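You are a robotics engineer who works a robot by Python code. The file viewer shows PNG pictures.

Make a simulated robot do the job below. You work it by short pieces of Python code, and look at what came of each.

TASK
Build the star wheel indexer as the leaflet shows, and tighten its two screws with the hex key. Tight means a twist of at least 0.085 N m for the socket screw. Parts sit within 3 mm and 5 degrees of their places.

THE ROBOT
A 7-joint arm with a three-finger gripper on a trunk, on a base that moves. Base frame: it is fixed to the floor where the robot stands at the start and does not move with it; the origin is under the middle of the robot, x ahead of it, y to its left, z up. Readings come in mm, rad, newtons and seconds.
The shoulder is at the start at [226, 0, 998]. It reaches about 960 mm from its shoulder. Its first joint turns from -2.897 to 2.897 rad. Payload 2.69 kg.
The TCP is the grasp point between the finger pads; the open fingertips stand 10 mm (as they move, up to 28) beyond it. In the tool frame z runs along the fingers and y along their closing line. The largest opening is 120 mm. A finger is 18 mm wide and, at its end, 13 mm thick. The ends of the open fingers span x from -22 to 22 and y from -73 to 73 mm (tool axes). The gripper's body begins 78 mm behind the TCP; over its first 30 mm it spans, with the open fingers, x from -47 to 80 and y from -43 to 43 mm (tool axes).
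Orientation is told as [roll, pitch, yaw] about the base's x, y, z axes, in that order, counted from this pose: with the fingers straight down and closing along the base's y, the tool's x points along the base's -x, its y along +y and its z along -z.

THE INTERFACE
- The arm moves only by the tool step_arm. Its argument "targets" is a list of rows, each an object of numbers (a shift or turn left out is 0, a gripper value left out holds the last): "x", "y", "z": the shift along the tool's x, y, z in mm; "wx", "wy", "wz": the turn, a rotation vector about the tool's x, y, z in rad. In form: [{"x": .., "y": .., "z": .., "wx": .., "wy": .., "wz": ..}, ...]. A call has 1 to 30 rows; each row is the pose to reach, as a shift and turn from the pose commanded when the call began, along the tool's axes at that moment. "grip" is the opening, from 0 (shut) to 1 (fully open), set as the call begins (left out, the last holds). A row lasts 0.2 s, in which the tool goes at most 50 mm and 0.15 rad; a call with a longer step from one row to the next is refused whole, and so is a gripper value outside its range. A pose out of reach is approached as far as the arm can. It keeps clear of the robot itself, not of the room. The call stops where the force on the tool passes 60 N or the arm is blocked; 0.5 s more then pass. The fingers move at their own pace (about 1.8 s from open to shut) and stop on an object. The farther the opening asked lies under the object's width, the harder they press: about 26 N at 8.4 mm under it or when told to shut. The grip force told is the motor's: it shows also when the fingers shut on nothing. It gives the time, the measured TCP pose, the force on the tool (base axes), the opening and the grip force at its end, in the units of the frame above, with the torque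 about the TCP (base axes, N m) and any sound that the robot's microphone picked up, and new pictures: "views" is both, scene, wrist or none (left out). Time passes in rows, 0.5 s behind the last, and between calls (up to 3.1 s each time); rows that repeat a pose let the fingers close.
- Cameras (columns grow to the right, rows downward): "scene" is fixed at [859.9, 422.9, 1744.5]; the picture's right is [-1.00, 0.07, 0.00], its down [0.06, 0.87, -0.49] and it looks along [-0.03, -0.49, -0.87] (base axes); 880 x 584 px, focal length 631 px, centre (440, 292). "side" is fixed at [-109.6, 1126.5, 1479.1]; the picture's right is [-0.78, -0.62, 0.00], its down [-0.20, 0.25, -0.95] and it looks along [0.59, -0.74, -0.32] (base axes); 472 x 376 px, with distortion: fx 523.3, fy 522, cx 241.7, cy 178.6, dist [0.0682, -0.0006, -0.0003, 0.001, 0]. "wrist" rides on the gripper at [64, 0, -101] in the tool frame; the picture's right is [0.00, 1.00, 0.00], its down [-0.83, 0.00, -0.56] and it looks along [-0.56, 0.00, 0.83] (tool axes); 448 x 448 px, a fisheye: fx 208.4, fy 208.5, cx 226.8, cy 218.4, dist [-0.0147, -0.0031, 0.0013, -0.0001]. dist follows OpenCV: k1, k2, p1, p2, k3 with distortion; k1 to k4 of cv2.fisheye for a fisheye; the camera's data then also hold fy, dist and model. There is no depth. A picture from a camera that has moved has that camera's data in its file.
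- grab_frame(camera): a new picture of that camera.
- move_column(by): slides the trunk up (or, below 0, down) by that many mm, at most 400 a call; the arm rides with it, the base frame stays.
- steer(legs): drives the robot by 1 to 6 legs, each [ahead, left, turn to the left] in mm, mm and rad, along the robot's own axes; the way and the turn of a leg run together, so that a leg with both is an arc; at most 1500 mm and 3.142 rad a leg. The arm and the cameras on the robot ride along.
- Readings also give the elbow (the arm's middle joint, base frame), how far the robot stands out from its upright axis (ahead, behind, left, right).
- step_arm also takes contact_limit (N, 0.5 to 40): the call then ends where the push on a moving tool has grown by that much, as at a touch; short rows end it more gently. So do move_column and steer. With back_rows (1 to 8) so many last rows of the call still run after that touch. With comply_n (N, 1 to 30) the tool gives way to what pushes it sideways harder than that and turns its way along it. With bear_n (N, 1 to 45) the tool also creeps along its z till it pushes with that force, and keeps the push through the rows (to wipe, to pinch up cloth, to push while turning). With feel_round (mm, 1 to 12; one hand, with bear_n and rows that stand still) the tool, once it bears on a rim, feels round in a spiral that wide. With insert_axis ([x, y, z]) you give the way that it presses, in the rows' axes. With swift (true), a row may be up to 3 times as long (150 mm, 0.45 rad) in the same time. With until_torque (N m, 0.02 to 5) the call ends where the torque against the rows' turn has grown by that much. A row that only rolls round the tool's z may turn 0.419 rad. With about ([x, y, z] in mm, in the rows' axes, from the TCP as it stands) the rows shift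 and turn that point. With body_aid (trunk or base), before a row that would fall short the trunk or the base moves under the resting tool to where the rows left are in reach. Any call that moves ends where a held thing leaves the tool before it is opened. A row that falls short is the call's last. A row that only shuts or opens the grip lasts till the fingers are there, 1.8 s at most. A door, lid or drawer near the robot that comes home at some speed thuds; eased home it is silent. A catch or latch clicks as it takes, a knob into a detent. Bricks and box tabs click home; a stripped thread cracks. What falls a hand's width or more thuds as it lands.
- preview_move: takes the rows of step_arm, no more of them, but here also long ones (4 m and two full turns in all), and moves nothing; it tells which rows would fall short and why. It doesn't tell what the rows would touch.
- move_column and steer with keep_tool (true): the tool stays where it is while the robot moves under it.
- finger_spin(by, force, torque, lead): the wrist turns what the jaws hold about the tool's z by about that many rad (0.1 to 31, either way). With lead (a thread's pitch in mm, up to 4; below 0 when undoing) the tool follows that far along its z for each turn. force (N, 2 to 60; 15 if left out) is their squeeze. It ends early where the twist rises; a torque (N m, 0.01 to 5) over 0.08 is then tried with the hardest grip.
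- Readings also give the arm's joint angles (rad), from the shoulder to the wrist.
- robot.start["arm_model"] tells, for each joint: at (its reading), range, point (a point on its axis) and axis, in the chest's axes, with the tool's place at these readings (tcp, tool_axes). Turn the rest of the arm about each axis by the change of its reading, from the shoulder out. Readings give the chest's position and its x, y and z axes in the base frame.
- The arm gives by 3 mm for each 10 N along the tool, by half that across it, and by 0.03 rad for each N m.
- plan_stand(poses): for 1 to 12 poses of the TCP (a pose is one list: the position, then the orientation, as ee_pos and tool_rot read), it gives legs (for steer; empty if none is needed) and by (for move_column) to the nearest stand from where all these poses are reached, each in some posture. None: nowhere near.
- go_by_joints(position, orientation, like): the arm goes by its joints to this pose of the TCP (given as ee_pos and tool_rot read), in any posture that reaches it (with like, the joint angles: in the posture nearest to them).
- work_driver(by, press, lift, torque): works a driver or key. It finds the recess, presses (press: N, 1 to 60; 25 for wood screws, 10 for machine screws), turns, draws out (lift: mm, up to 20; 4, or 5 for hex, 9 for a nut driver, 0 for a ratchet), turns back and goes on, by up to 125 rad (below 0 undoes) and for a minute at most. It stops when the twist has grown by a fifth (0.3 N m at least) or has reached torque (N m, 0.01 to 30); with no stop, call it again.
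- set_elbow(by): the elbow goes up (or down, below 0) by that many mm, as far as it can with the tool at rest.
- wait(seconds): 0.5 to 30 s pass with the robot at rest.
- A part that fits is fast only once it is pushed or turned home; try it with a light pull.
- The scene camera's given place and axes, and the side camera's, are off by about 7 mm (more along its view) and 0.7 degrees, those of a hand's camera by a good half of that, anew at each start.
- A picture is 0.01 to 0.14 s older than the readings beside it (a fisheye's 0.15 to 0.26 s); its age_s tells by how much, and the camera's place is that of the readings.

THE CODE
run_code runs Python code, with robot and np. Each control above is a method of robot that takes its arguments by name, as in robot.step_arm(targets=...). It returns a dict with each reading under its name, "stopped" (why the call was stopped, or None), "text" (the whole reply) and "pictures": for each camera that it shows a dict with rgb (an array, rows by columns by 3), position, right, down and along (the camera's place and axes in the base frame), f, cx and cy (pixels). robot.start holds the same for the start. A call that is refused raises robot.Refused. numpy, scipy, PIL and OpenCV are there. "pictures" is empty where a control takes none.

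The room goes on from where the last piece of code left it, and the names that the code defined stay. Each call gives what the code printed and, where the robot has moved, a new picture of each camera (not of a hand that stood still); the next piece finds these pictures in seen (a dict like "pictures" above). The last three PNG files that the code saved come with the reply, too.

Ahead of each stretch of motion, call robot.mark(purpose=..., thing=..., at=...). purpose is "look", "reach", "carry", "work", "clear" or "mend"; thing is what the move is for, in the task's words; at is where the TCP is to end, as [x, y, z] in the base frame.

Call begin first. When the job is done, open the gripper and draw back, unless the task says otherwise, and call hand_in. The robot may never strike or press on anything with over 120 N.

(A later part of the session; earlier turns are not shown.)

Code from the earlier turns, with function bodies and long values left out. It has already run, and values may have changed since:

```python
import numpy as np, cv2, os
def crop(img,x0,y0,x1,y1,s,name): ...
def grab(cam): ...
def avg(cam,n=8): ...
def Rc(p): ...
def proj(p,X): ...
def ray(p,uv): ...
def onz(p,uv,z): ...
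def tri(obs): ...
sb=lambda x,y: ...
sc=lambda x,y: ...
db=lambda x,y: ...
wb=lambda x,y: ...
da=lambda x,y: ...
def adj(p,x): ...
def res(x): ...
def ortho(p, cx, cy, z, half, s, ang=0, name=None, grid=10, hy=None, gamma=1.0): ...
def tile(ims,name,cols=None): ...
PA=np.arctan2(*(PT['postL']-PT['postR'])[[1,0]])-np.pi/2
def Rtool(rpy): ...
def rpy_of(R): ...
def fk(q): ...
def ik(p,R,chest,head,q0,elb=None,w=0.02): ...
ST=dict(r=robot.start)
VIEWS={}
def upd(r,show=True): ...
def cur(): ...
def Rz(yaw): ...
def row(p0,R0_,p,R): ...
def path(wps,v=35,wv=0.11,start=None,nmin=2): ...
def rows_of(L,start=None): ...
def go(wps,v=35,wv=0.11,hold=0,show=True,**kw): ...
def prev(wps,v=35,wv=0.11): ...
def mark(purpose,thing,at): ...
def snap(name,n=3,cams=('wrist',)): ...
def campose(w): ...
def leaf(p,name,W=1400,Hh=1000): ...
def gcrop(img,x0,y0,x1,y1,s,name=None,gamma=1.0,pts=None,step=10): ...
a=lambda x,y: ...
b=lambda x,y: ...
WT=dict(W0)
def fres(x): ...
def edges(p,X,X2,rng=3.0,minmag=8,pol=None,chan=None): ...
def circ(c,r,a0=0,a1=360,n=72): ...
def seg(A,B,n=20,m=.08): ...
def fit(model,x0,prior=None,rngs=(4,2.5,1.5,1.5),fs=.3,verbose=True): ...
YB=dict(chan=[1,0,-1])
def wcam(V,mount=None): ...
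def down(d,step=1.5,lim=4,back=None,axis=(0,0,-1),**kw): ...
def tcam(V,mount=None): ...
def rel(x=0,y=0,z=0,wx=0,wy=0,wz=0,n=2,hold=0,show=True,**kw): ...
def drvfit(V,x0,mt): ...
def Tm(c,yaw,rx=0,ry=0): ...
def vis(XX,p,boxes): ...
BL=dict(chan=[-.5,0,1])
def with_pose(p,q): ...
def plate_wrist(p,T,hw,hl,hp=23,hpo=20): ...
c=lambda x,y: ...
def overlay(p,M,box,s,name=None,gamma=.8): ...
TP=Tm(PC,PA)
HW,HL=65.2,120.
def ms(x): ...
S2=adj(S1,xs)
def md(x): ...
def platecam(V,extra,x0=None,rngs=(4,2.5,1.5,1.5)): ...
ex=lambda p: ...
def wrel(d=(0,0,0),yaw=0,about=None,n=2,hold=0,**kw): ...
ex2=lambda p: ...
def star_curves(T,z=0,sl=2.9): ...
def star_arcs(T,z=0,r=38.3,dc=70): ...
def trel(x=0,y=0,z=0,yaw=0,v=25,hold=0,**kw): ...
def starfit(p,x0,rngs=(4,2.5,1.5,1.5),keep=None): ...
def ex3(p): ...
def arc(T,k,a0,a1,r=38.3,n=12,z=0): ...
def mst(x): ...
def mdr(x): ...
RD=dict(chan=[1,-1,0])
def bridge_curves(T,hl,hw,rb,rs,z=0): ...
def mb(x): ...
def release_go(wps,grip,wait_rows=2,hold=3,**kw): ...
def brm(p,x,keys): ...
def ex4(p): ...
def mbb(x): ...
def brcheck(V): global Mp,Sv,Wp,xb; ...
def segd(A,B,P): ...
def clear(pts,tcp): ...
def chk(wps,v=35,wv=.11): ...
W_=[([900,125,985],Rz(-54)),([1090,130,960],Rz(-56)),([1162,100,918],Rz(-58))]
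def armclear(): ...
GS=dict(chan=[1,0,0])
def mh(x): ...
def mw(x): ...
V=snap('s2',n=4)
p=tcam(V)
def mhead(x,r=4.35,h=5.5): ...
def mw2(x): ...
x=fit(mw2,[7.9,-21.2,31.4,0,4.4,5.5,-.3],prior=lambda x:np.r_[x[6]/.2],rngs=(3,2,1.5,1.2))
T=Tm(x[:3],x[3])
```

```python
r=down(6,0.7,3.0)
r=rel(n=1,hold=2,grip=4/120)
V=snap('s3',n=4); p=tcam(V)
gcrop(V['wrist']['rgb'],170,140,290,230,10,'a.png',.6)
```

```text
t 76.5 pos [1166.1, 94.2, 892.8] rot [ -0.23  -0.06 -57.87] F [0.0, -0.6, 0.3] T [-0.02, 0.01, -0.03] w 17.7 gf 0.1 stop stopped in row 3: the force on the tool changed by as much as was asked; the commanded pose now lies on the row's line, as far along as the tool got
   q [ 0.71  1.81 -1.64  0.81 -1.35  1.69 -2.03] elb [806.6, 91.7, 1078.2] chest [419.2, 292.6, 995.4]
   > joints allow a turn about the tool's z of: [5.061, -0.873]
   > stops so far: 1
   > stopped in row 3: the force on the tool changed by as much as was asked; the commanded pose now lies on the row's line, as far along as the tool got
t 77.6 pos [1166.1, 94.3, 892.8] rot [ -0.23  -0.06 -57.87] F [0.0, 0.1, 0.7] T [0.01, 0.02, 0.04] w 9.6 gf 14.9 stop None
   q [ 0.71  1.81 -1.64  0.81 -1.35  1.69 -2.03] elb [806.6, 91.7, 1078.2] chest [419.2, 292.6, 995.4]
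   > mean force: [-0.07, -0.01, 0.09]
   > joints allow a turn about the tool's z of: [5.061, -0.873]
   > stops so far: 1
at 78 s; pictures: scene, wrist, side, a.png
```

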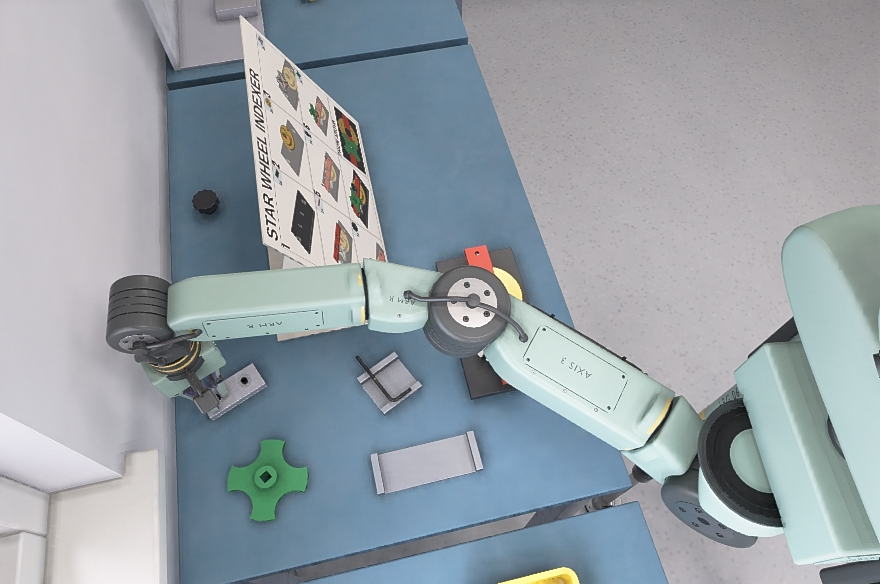

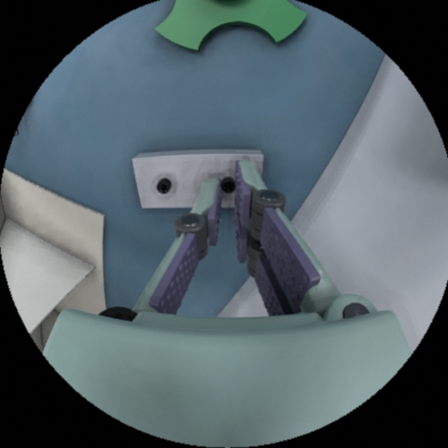

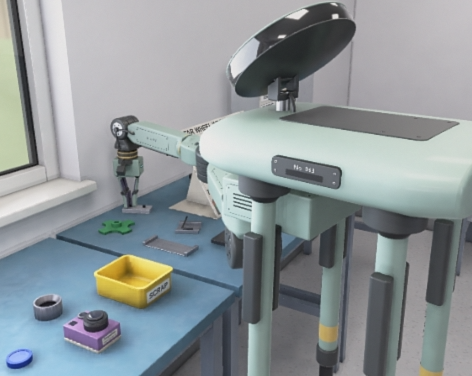

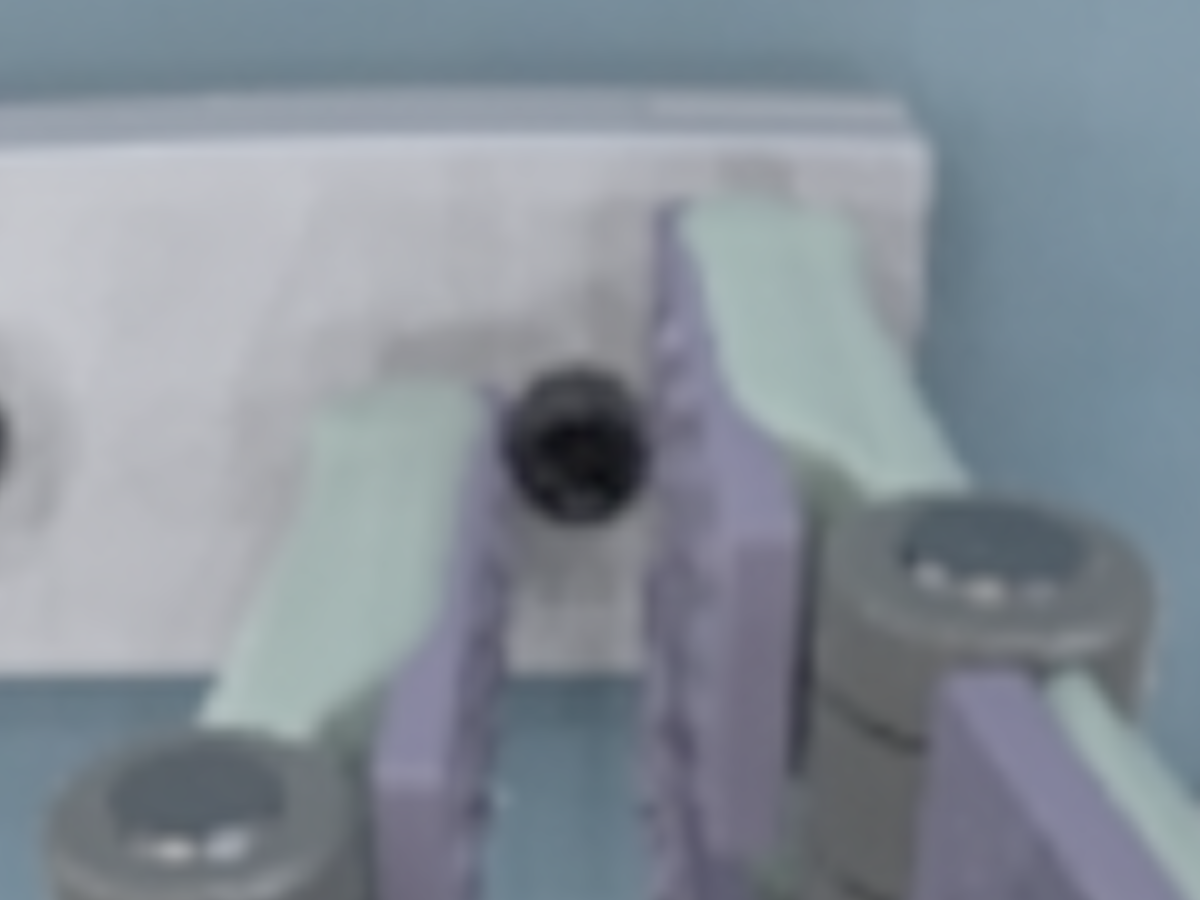

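```python
SA=np.array([6.5,0,0.]); hR=TP([0,-105,0]); hL=TP([0,105,0])
def tcp_for(h,yaw,z): q=h-Rz(yaw)@SA; return [q[0],q[1],z]
p,R=cur(); tgt=tcp_for(hR+[0,2,0],-58,942)
mark('carry','first screw',tcp_for(hR,-58,926))
W_=[(p+[0,0,14],R),(p+[0,0,32],R),([1080,125,965],Rz(-58)),([900,100,975],Rz(-58)),([790,-50,970],Rz(-58)),(tgt,Rz(-58))]
prev(W_)
r=go(W_,hold=3)
V=snap('s4',n=4,cams=('wrist','scene'))
gcrop(V['wrist']['rgb'],120,40,340,280,5,'a.png',.7); gcrop(V['wrist']['rgb'],200,150,260,210,16,'b.png',.6); gcrop(V['scene']['rgb'],430,200,540,310,8,'c.png',.8)
```

```text
19 every row is in reach
t 82.1 pos [764.8, -110.8, 939.6] rot [  0.23   0.   -57.93] F [-0.1, 0.0, 0.7] T [-0.01, -0.03, 0.02] w 9.6 gf 14.9 stop None
   q [ 1.96  1.83 -1.3   1.79 -1.25  1.76 -2.24] elb [420.2, -41.5, 1092.0] chest [419.2, 293.3, 993.5]
   > mean force: [-0.18, -0.25, -0.03]
   > joints allow a turn about the tool's z of: [0.873, -0.698]
   > stops so far: 1
at 82 s; pictures: scene, wrist, side, a.png, b.png, c.png
```

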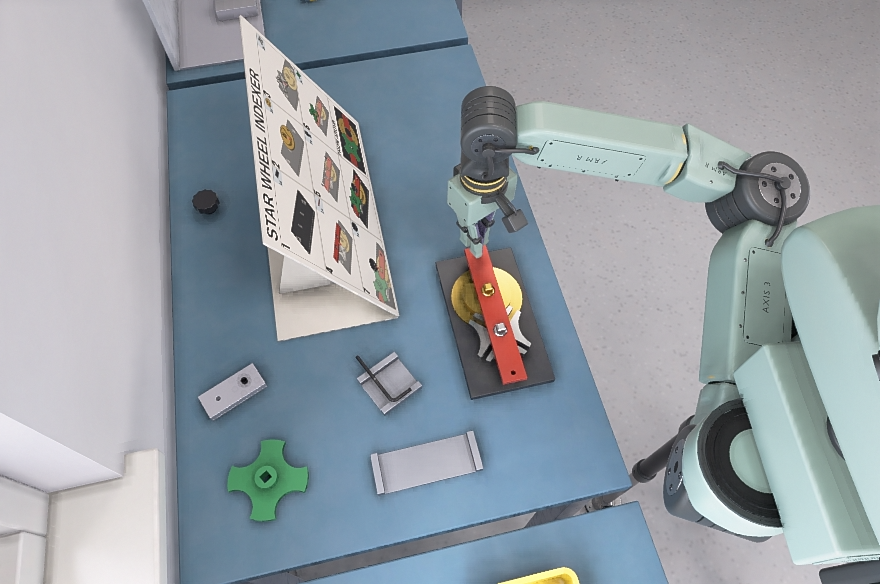

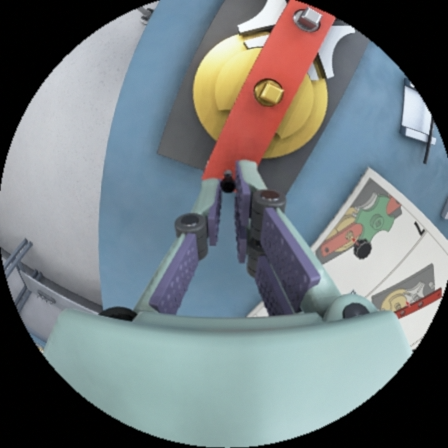

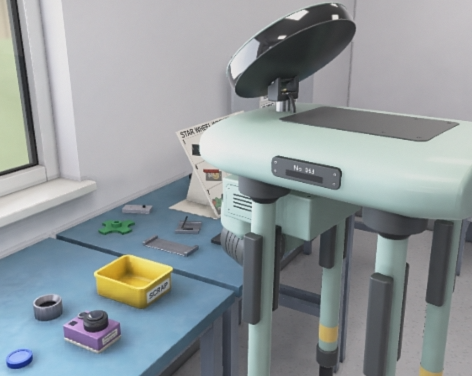

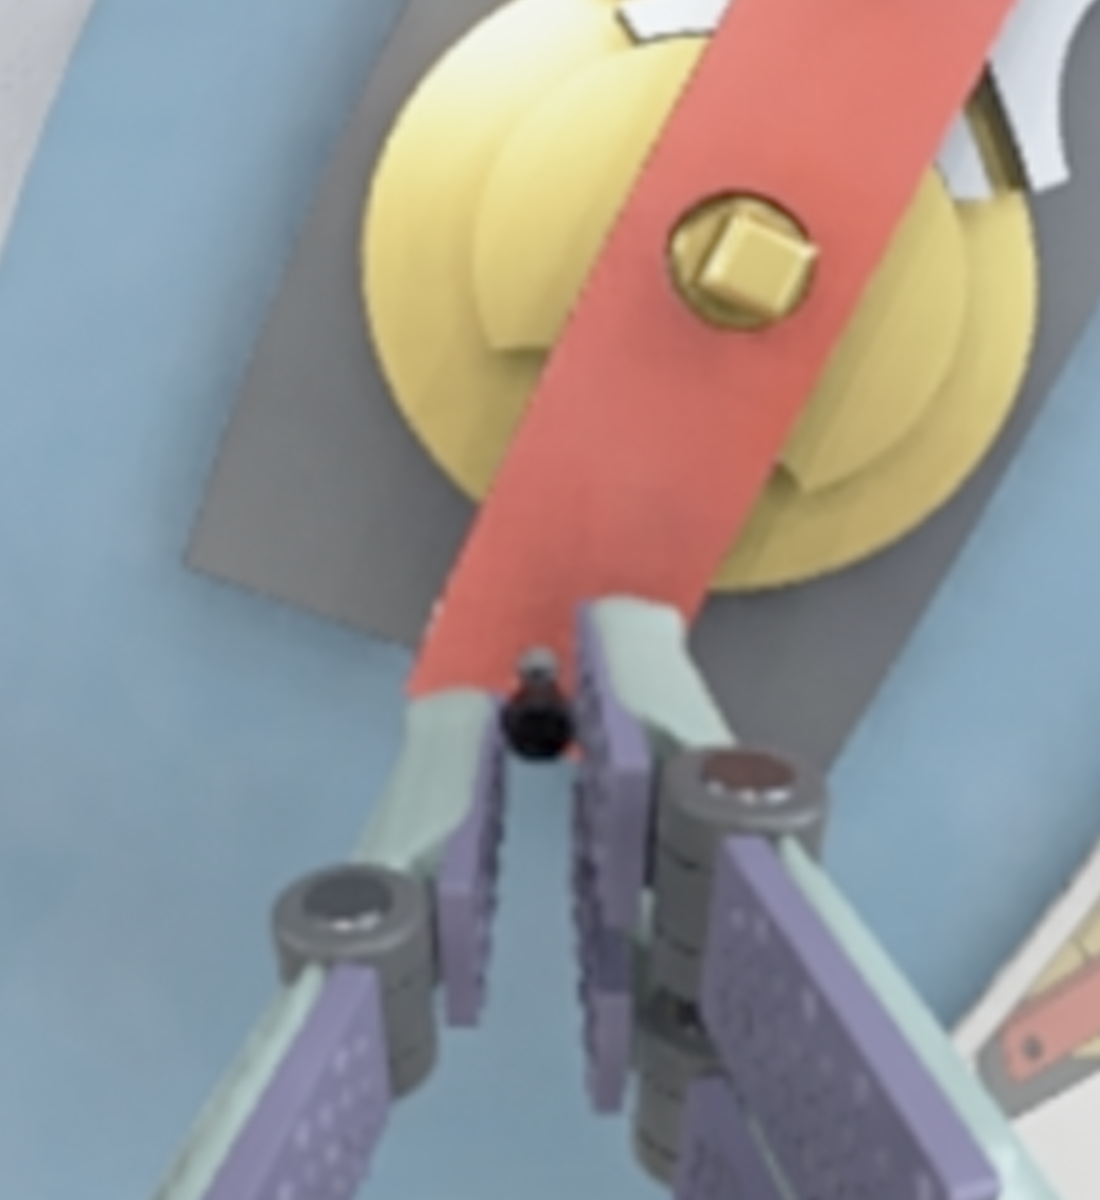

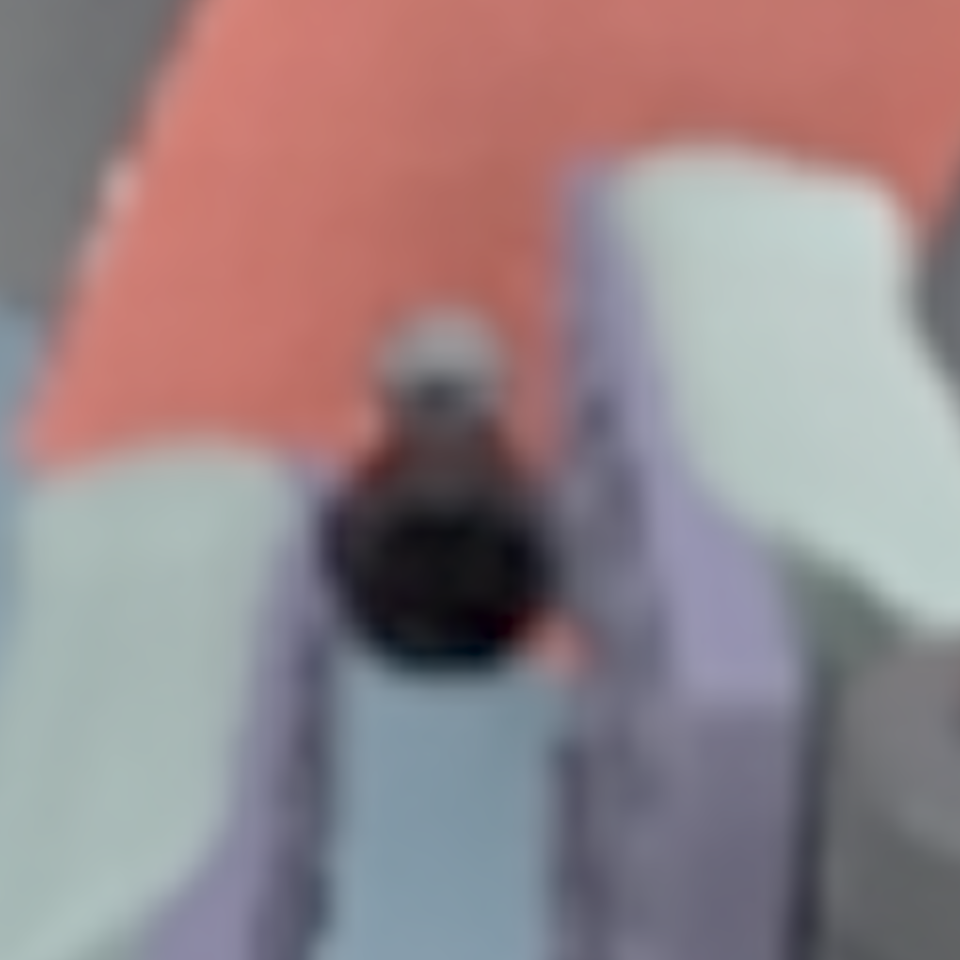

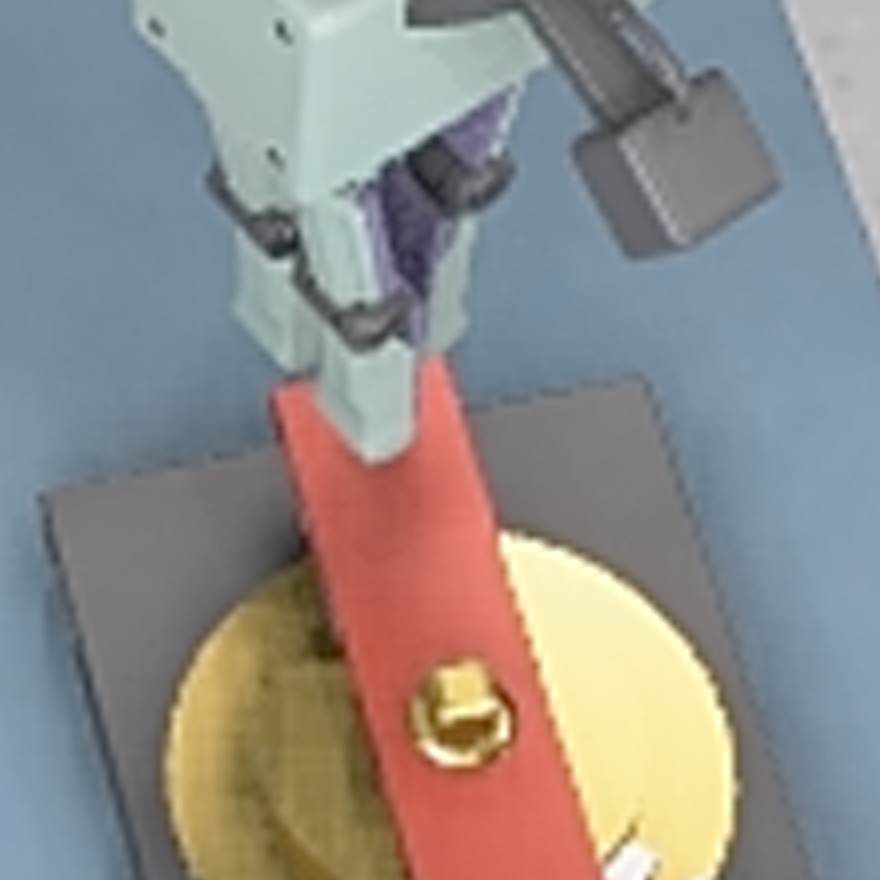

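```python
TB=Tm([746.6,-3.5,886],PA+np.pi/2)   # bridge frame: +x to the left post
def brR(p,T):
    return [(p,T(seg([-98,17.9,0],[30,17.9,0],30)),RD),(p,T(seg([-85,-17.9,0],[30,-17.9,0],30)),RD),(p,T(circ([-35,0,0],10.6,n=30)),dict(chan=[1,0,0]))]
def ex5(p):
    return brR(p,TB)+[(p,TP(seg([-HW,-HL,0],[-HW,20,0],25)),BL),(p,TP(seg([HW,-HL,0],[HW,0,0],25)),BL),(p,TP(seg([-HW,-HL,0],[-30,-HL,0],10)),BL),(p,circ([752.4,-38.55,864.3],56,150,250,25),YB),(p,circ([752.4,-38.55,864.3],56,-50,30,25),YB)]
Wp,Mp=platecam(V,ex5,x0=np.array([0,-2,-3,0,0,0.]),rngs=(5,3,1.5,1.5))
def w2t(Wp,X):   # plate-frame point -> nominal hand frame, through the wrist camera
    return WT['position']+Rc(WT).T@(Rc(Wp)@(np.asarray(X,float)-Wp['position']))
print('hole top',w2t(Wp,TB([-105,0,0])),'post top',w2t(Wp,TP([0,-105,20])),'vertical',w2t(Wp,TB([-105,0,-100]))-w2t(Wp,TB([-105,0,0])))
p=tcam(V)
I=gcrop(V['wrist']['rgb'],208,160,248,200,24,'b.png',.6,pts=[(proj(Wp,TB(circ([-105,0,0],3.4))[0]),(0,255,0)),(proj(Wp,TP(circ([0,-105,20],3))[0]),(0,255,255)),(proj(p,circ([7.7,.8,24],5)[0]),(255,0,255)),(proj(p,circ([7.7,.8,30],5,-90,90)[0]),(255,0,255)),(proj(p,circ([7.7,.8,42],3,-90,90)[0]),(255,255,0))])
overlay(V['wrist'],Mp,(140,0,370,230),5,'a.png')
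for a in(1.5,3,5):
    print(a,robot.preview_move(targets=[dict(wz=a*k/10) for k in range(1,11)] if a<3.1 else [dict(wz=float(a*k/10)) for k in range(1,11)])['text'])
```

```text
n 171 rms px 0.17636088401137678
cam corr [ 1.55 -1.77 -3.45] [ 0.1   0.63 -0.  ]
hole top [ 5.41  0.63 49.71] post top [ 5.32  0.72 57.71] vertical [ -0.73   0.44 100.  ]
1.5 every row is in reach
3 every row is in reach
5 every row is in reach
at 82 s; pictures: scene, wrist, side, b.png, a.png
```

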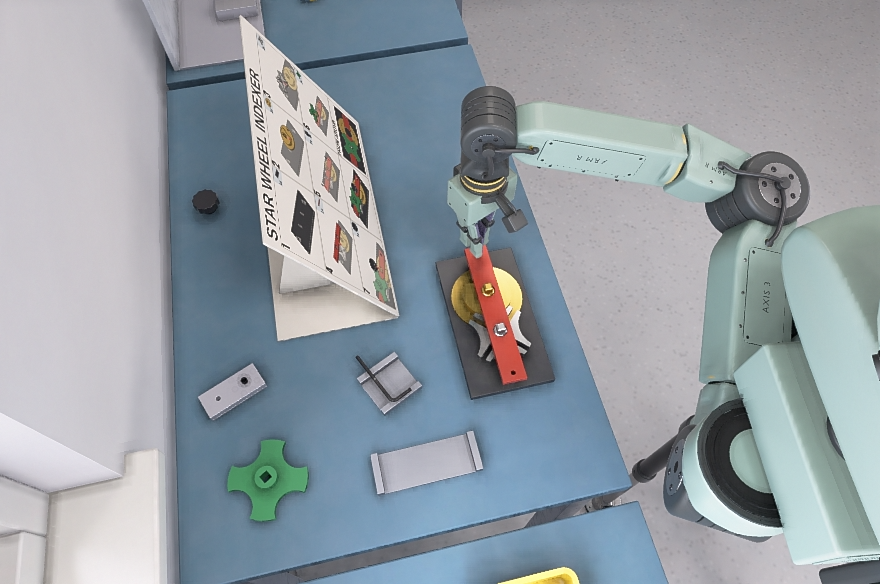

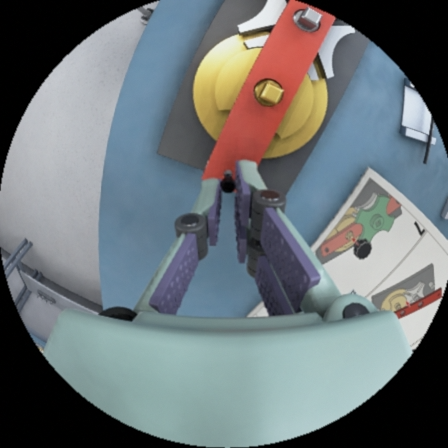

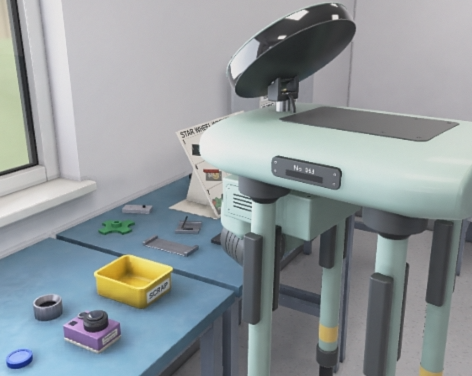

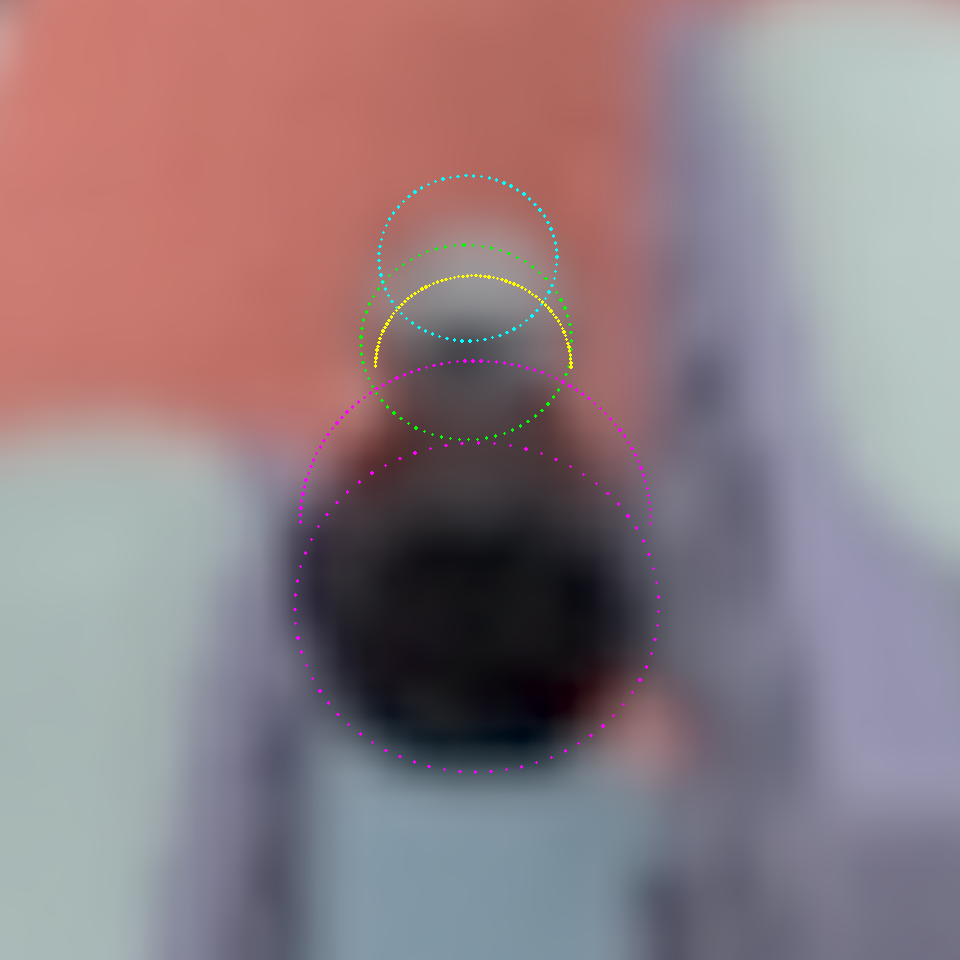

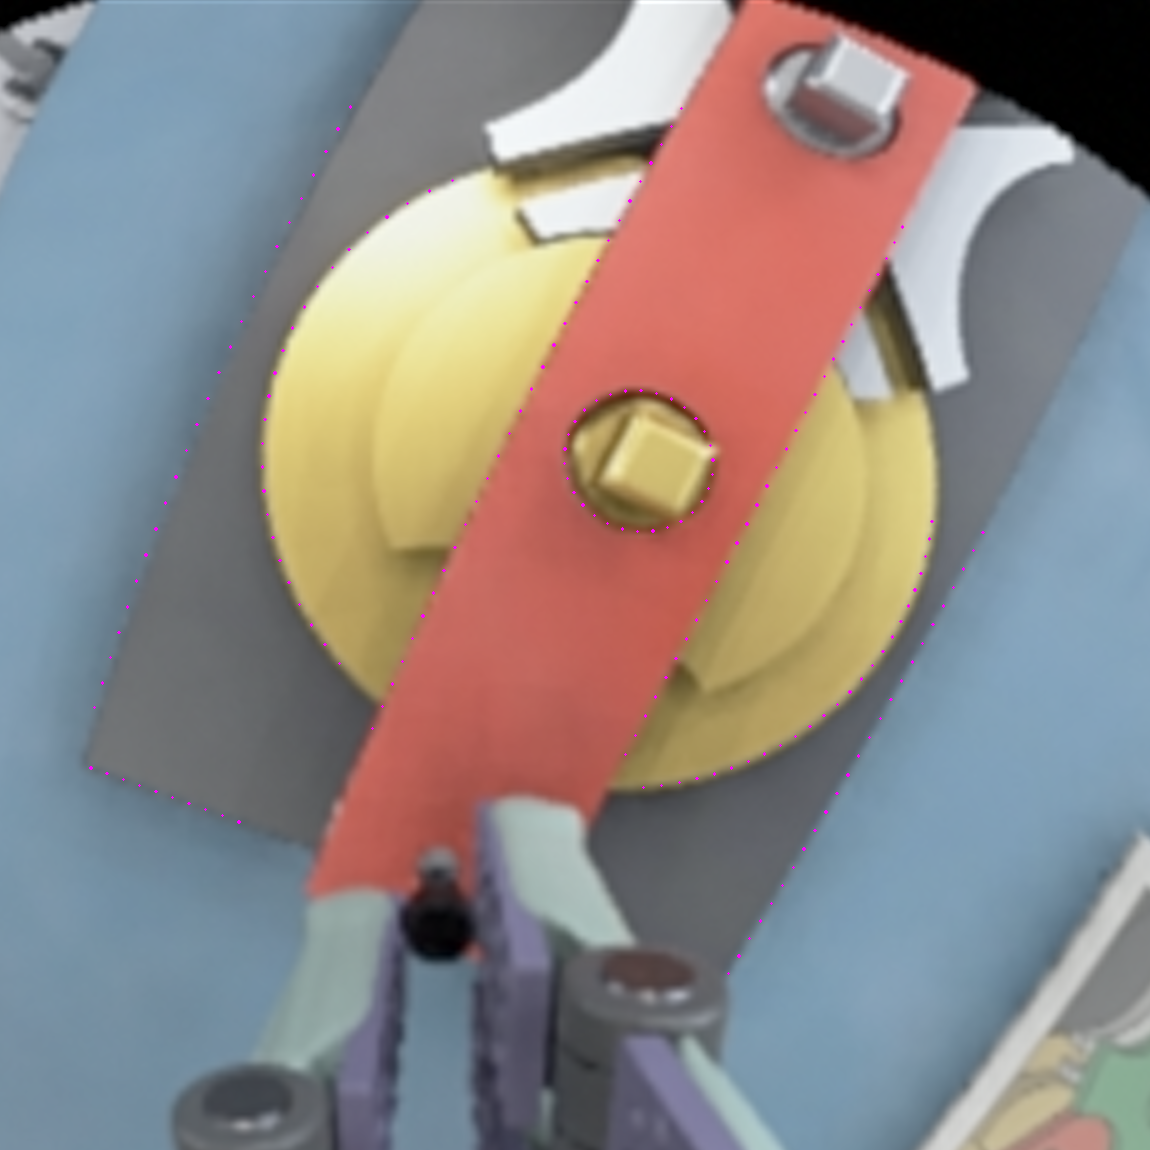

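```python
r=rel(x=-2.9,y=-0.1,n=2)
r=down(17,1.0,2.5)
r=upd(robot.wait(seconds=0.5),False)
V=snap('s5',n=4,cams=('wrist','scene'))
def holeview(V,ex,hx,name='b.png'):
    global Wp,Mp
    Wp,Mp=platecam(V,ex,x0=np.array([0,-2,-3,0,0,0.]),rngs=(5,3,1.5,1.5)); p=tcam(V)
    h=w2t(Wp,TB([hx,0,0])); print('hole top',h)
    gcrop(V['wrist']['rgb'],208,160,248,200,20,name,.6,pts=[(proj(Wp,TB(circ([hx,0,0],3.4,n=24))[0]),(0,255,0)),(proj(p,circ([7.7,.8,24],5,n=24)[0]),(255,0,255))]); return h
holeview(V,ex5,-105)
tile([gcrop(VIEWS[k]['wrist']['rgb'],208,160,248,200,12,None,.5) for k in('s3','s4','s5')],'a.png')
```

```text
t 82.8 pos [764.9, -112.6, 939.8] rot [  0.23   0.   -57.93] F [0.0, 0.9, 0.6] T [0.02, -0.02, -0.03] w 9.6 gf 14.7 stop None
   q [ 1.96  1.83 -1.31  1.78 -1.26  1.77 -2.24] elb [424.2, -38.6, 1093.7] chest [419.2, 293.3, 993.5]
   > joints allow a turn about the tool's z of: [0.873, -0.698]
   > stops so far: 1
t 86.6 pos [766.4, -111.9, 922.6] rot [  0.23   0.   -57.93] F [-0.1, -0.2, 0.0] T [-0.03, -0.01, 0.03] w 9.6 gf 14.3 stop None
   q [ 1.96  1.8  -1.33  1.8  -1.28  1.74 -2.24] elb [419.9, -43.0, 1086.6] chest [419.2, 293.3, 993.5]
   > joints allow a turn about the tool's z of: [1.222, -0.698]
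   > stops so far: 1
n 167 rms px 0.17318403272536378
cam corr [ 1.75 -2.79 -3.55] [-0.07  0.7  -0.04]
hole top [ 8.45  0.5  32.84]
at 87 s; pictures: scene, wrist, side, b.png, a.png
```

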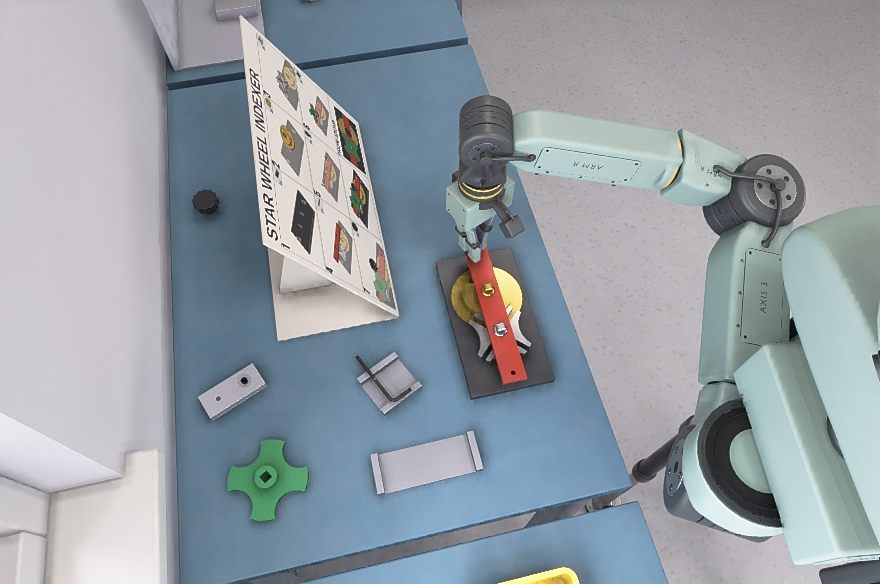

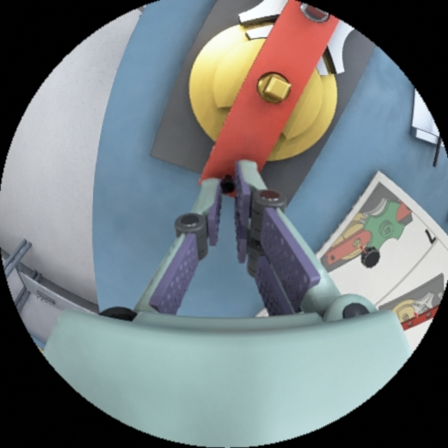

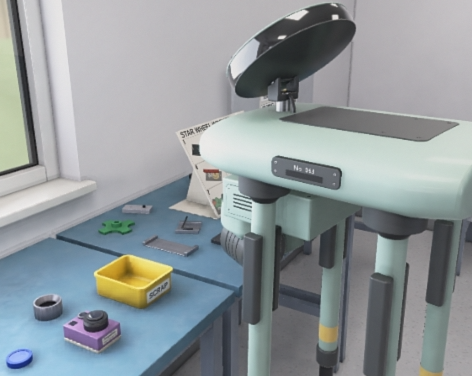

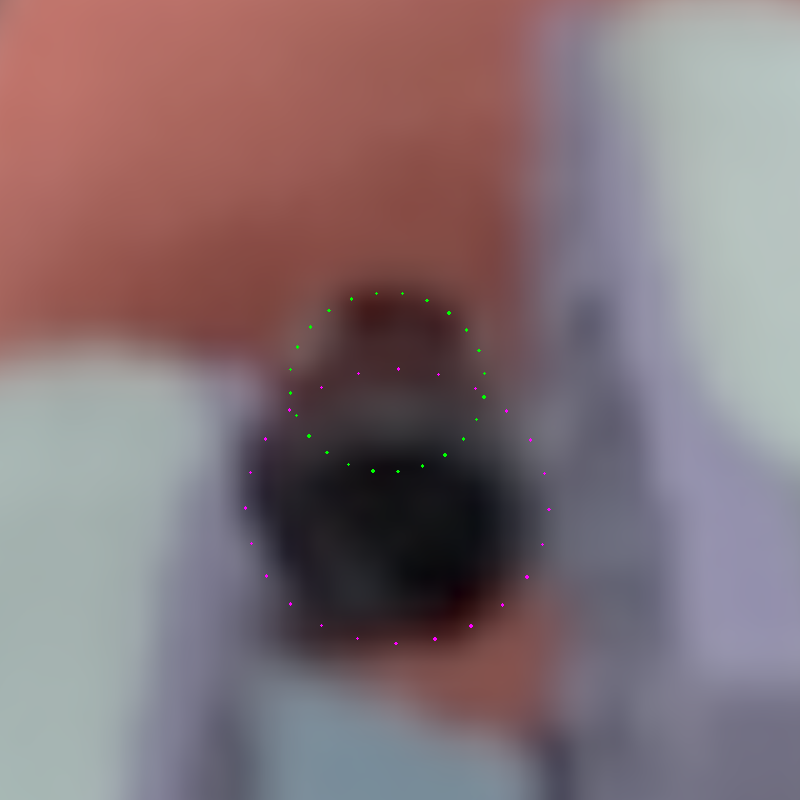

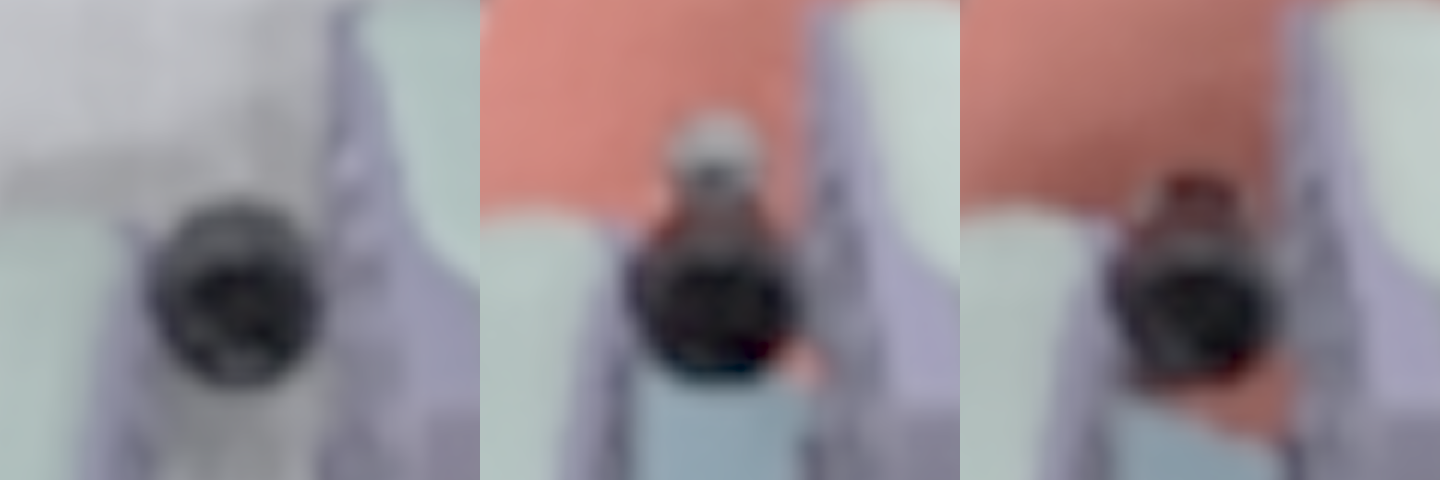

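```python
r=down(4.2,0.6,2.5)
r=upd(robot.wait(seconds=0.5))
V=snap('s6',n=4,cams=('wrist','scene'))
holeview(V,ex5,-105)
```

```text
t 88.2 pos [766.2, -111.7, 922.2] rot [  0.23   0.   -57.93] F [-0.5, 0.3, 0.5] T [0.01, 0.0, 0.02] w 9.6 gf 13.2 stop stopped in row 3: the force on the tool changed by as much as was asked; the commanded pose now lies on the row's line, as far along as the tool got
   q [ 1.96  1.8  -1.33  1.8  -1.28  1.74 -2.24] elb [418.7, -39.7, 1084.9] chest [419.2, 293.3, 993.5]
   > joints allow a turn about the tool's z of: [1.222, -0.698]
   > stops so far: 1
   > stopped in row 3: the force on the tool changed by as much as was asked; the commanded pose now lies on the row's line, as far along as the tool got
t 88.7 pos [766.3, -111.6, 922.2] rot [  0.23   0.   -57.93] F [-0.3, -0.1, -0.1] T [0.0, 0.01, -0.04] w 9.6 gf 13.4 stop None
   q [ 1.96  1.8  -1.33  1.8  -1.28  1.74 -2.24] elb [418.7, -39.7, 1084.9] chest [419.2, 293.3, 993.5]
   > mean force: [-0.07, 0.67, 0.54]
   > stops so far: 1
n 170 rms px 0.17727919525411603
cam corr [ 1.67 -2.74 -3.45] [-0.08  0.68 -0.06]
hole top [ 8.18  0.5  32.45]
at 89 s; pictures: scene, wrist, side, b.png
```

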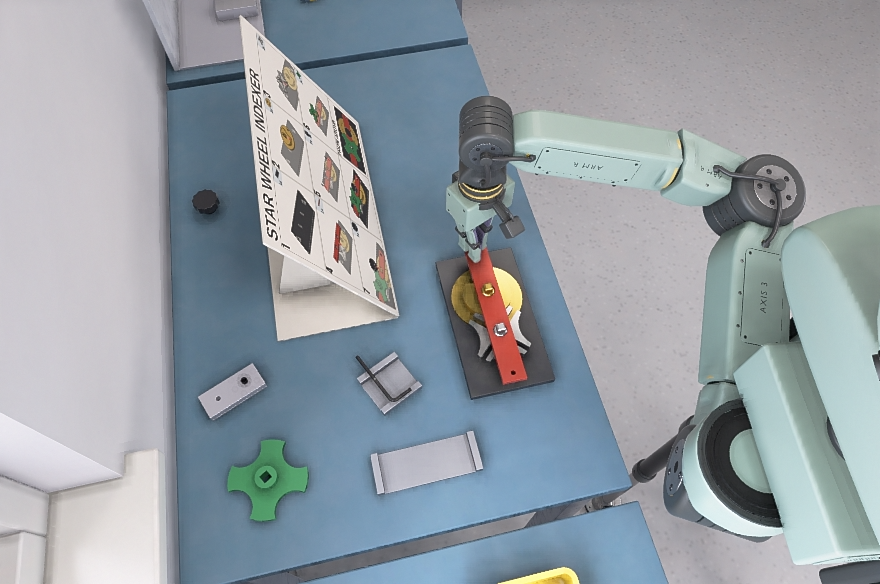

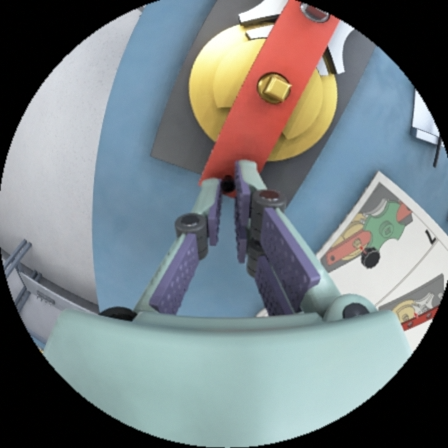

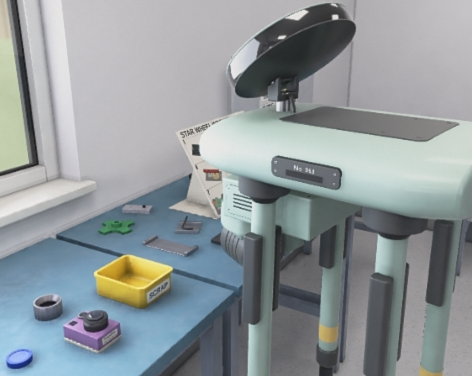

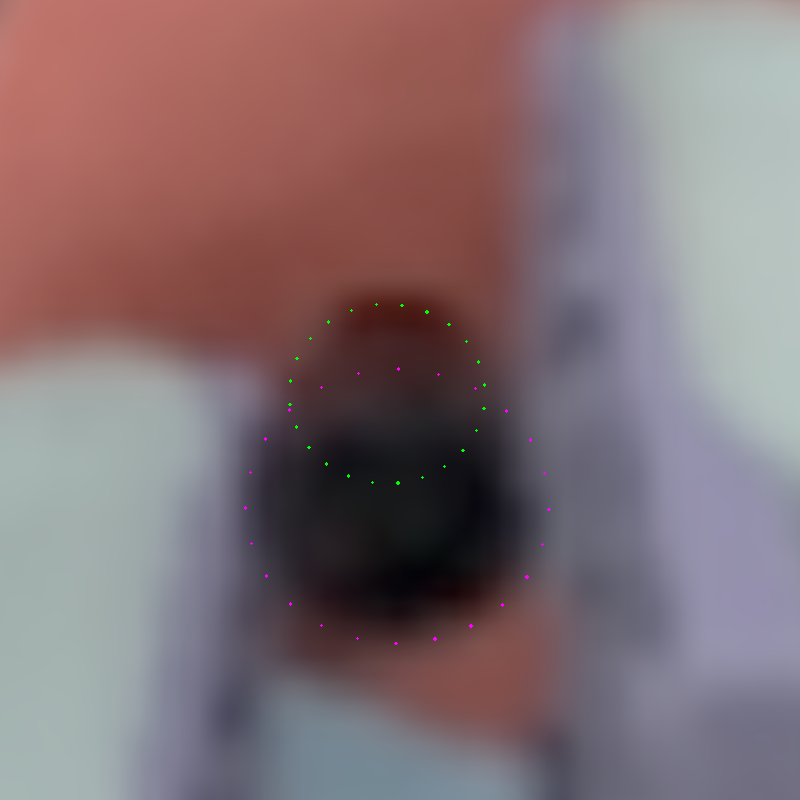

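```python
mark('work','first screw',cur()[0])
AB=[6.6,-0.1,30.]
T=[dict(wz=0.15*(i+1)) for i in range(30)]
r=upd(robot.step_arm(targets=T,about=AB,bear_n=3,until_torque=0.1))
r=upd(robot.wait(seconds=0.5))
V=snap('s7',n=4,cams=('wrist','scene'))
gcrop(V['wrist']['rgb'],120,40,340,280,4,'a.png',.7); gcrop(V['wrist']['rgb'],208,160,248,200,20,'b.png',.5); gcrop(V['scene']['rgb'],420,200,570,410,5,'c.png',.8)
```

```text
t 91.8 pos [757.3, -111.0, 922.7] rot [  -0.17    0.63 -155.79] F [-0.4, -2.9, 2.7] T [-0.02, 0.07, -0.03] w 8.7 gf 13.1 stop stopped in row 13: the arm was blocked (upper arm on the robot's body); the commanded pose is now the measured one
   q [ 2.02  1.97 -1.45  1.82 -1.15  1.58 -0.59] elb [405.3, -18.9, 1139.4] chest [419.1, 293.3, 993.5]
   > joints allow a turn about the tool's z of: [0.0, -2.443]
   > the upper arm leant on something, up to 64 N
   > hardest press of base, trunk or arm so far: 64 N
   > stops so far: 2
   > stopped in row 13: the arm was blocked (upper arm on the robot's body); the commanded pose is now the measured one
t 92.3 pos [757.3, -111.0, 922.7] rot [  -0.17    0.69 -155.73] F [-0.7, -1.0, 1.5] T [-0.04, 0.03, 0.01] w 8.7 gf 13.1 stop None
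   q [ 2.02  1.97 -1.45  1.82 -1.15  1.58 -0.59] elb [405.3, -18.9, 1139.4] chest [419.2, 293.3, 993.5]
   > mean force: [-0.86, -1.08, 1.17]
   > the upper arm leant on something, up to 44 N
   > hardest press of base, trunk or arm so far: 64 N
   > stops so far: 2
at 92 s; hardest press of base, trunk or arm so far: 64 N; pictures: scene, wrist, side, a.png, b.png, c.png
```

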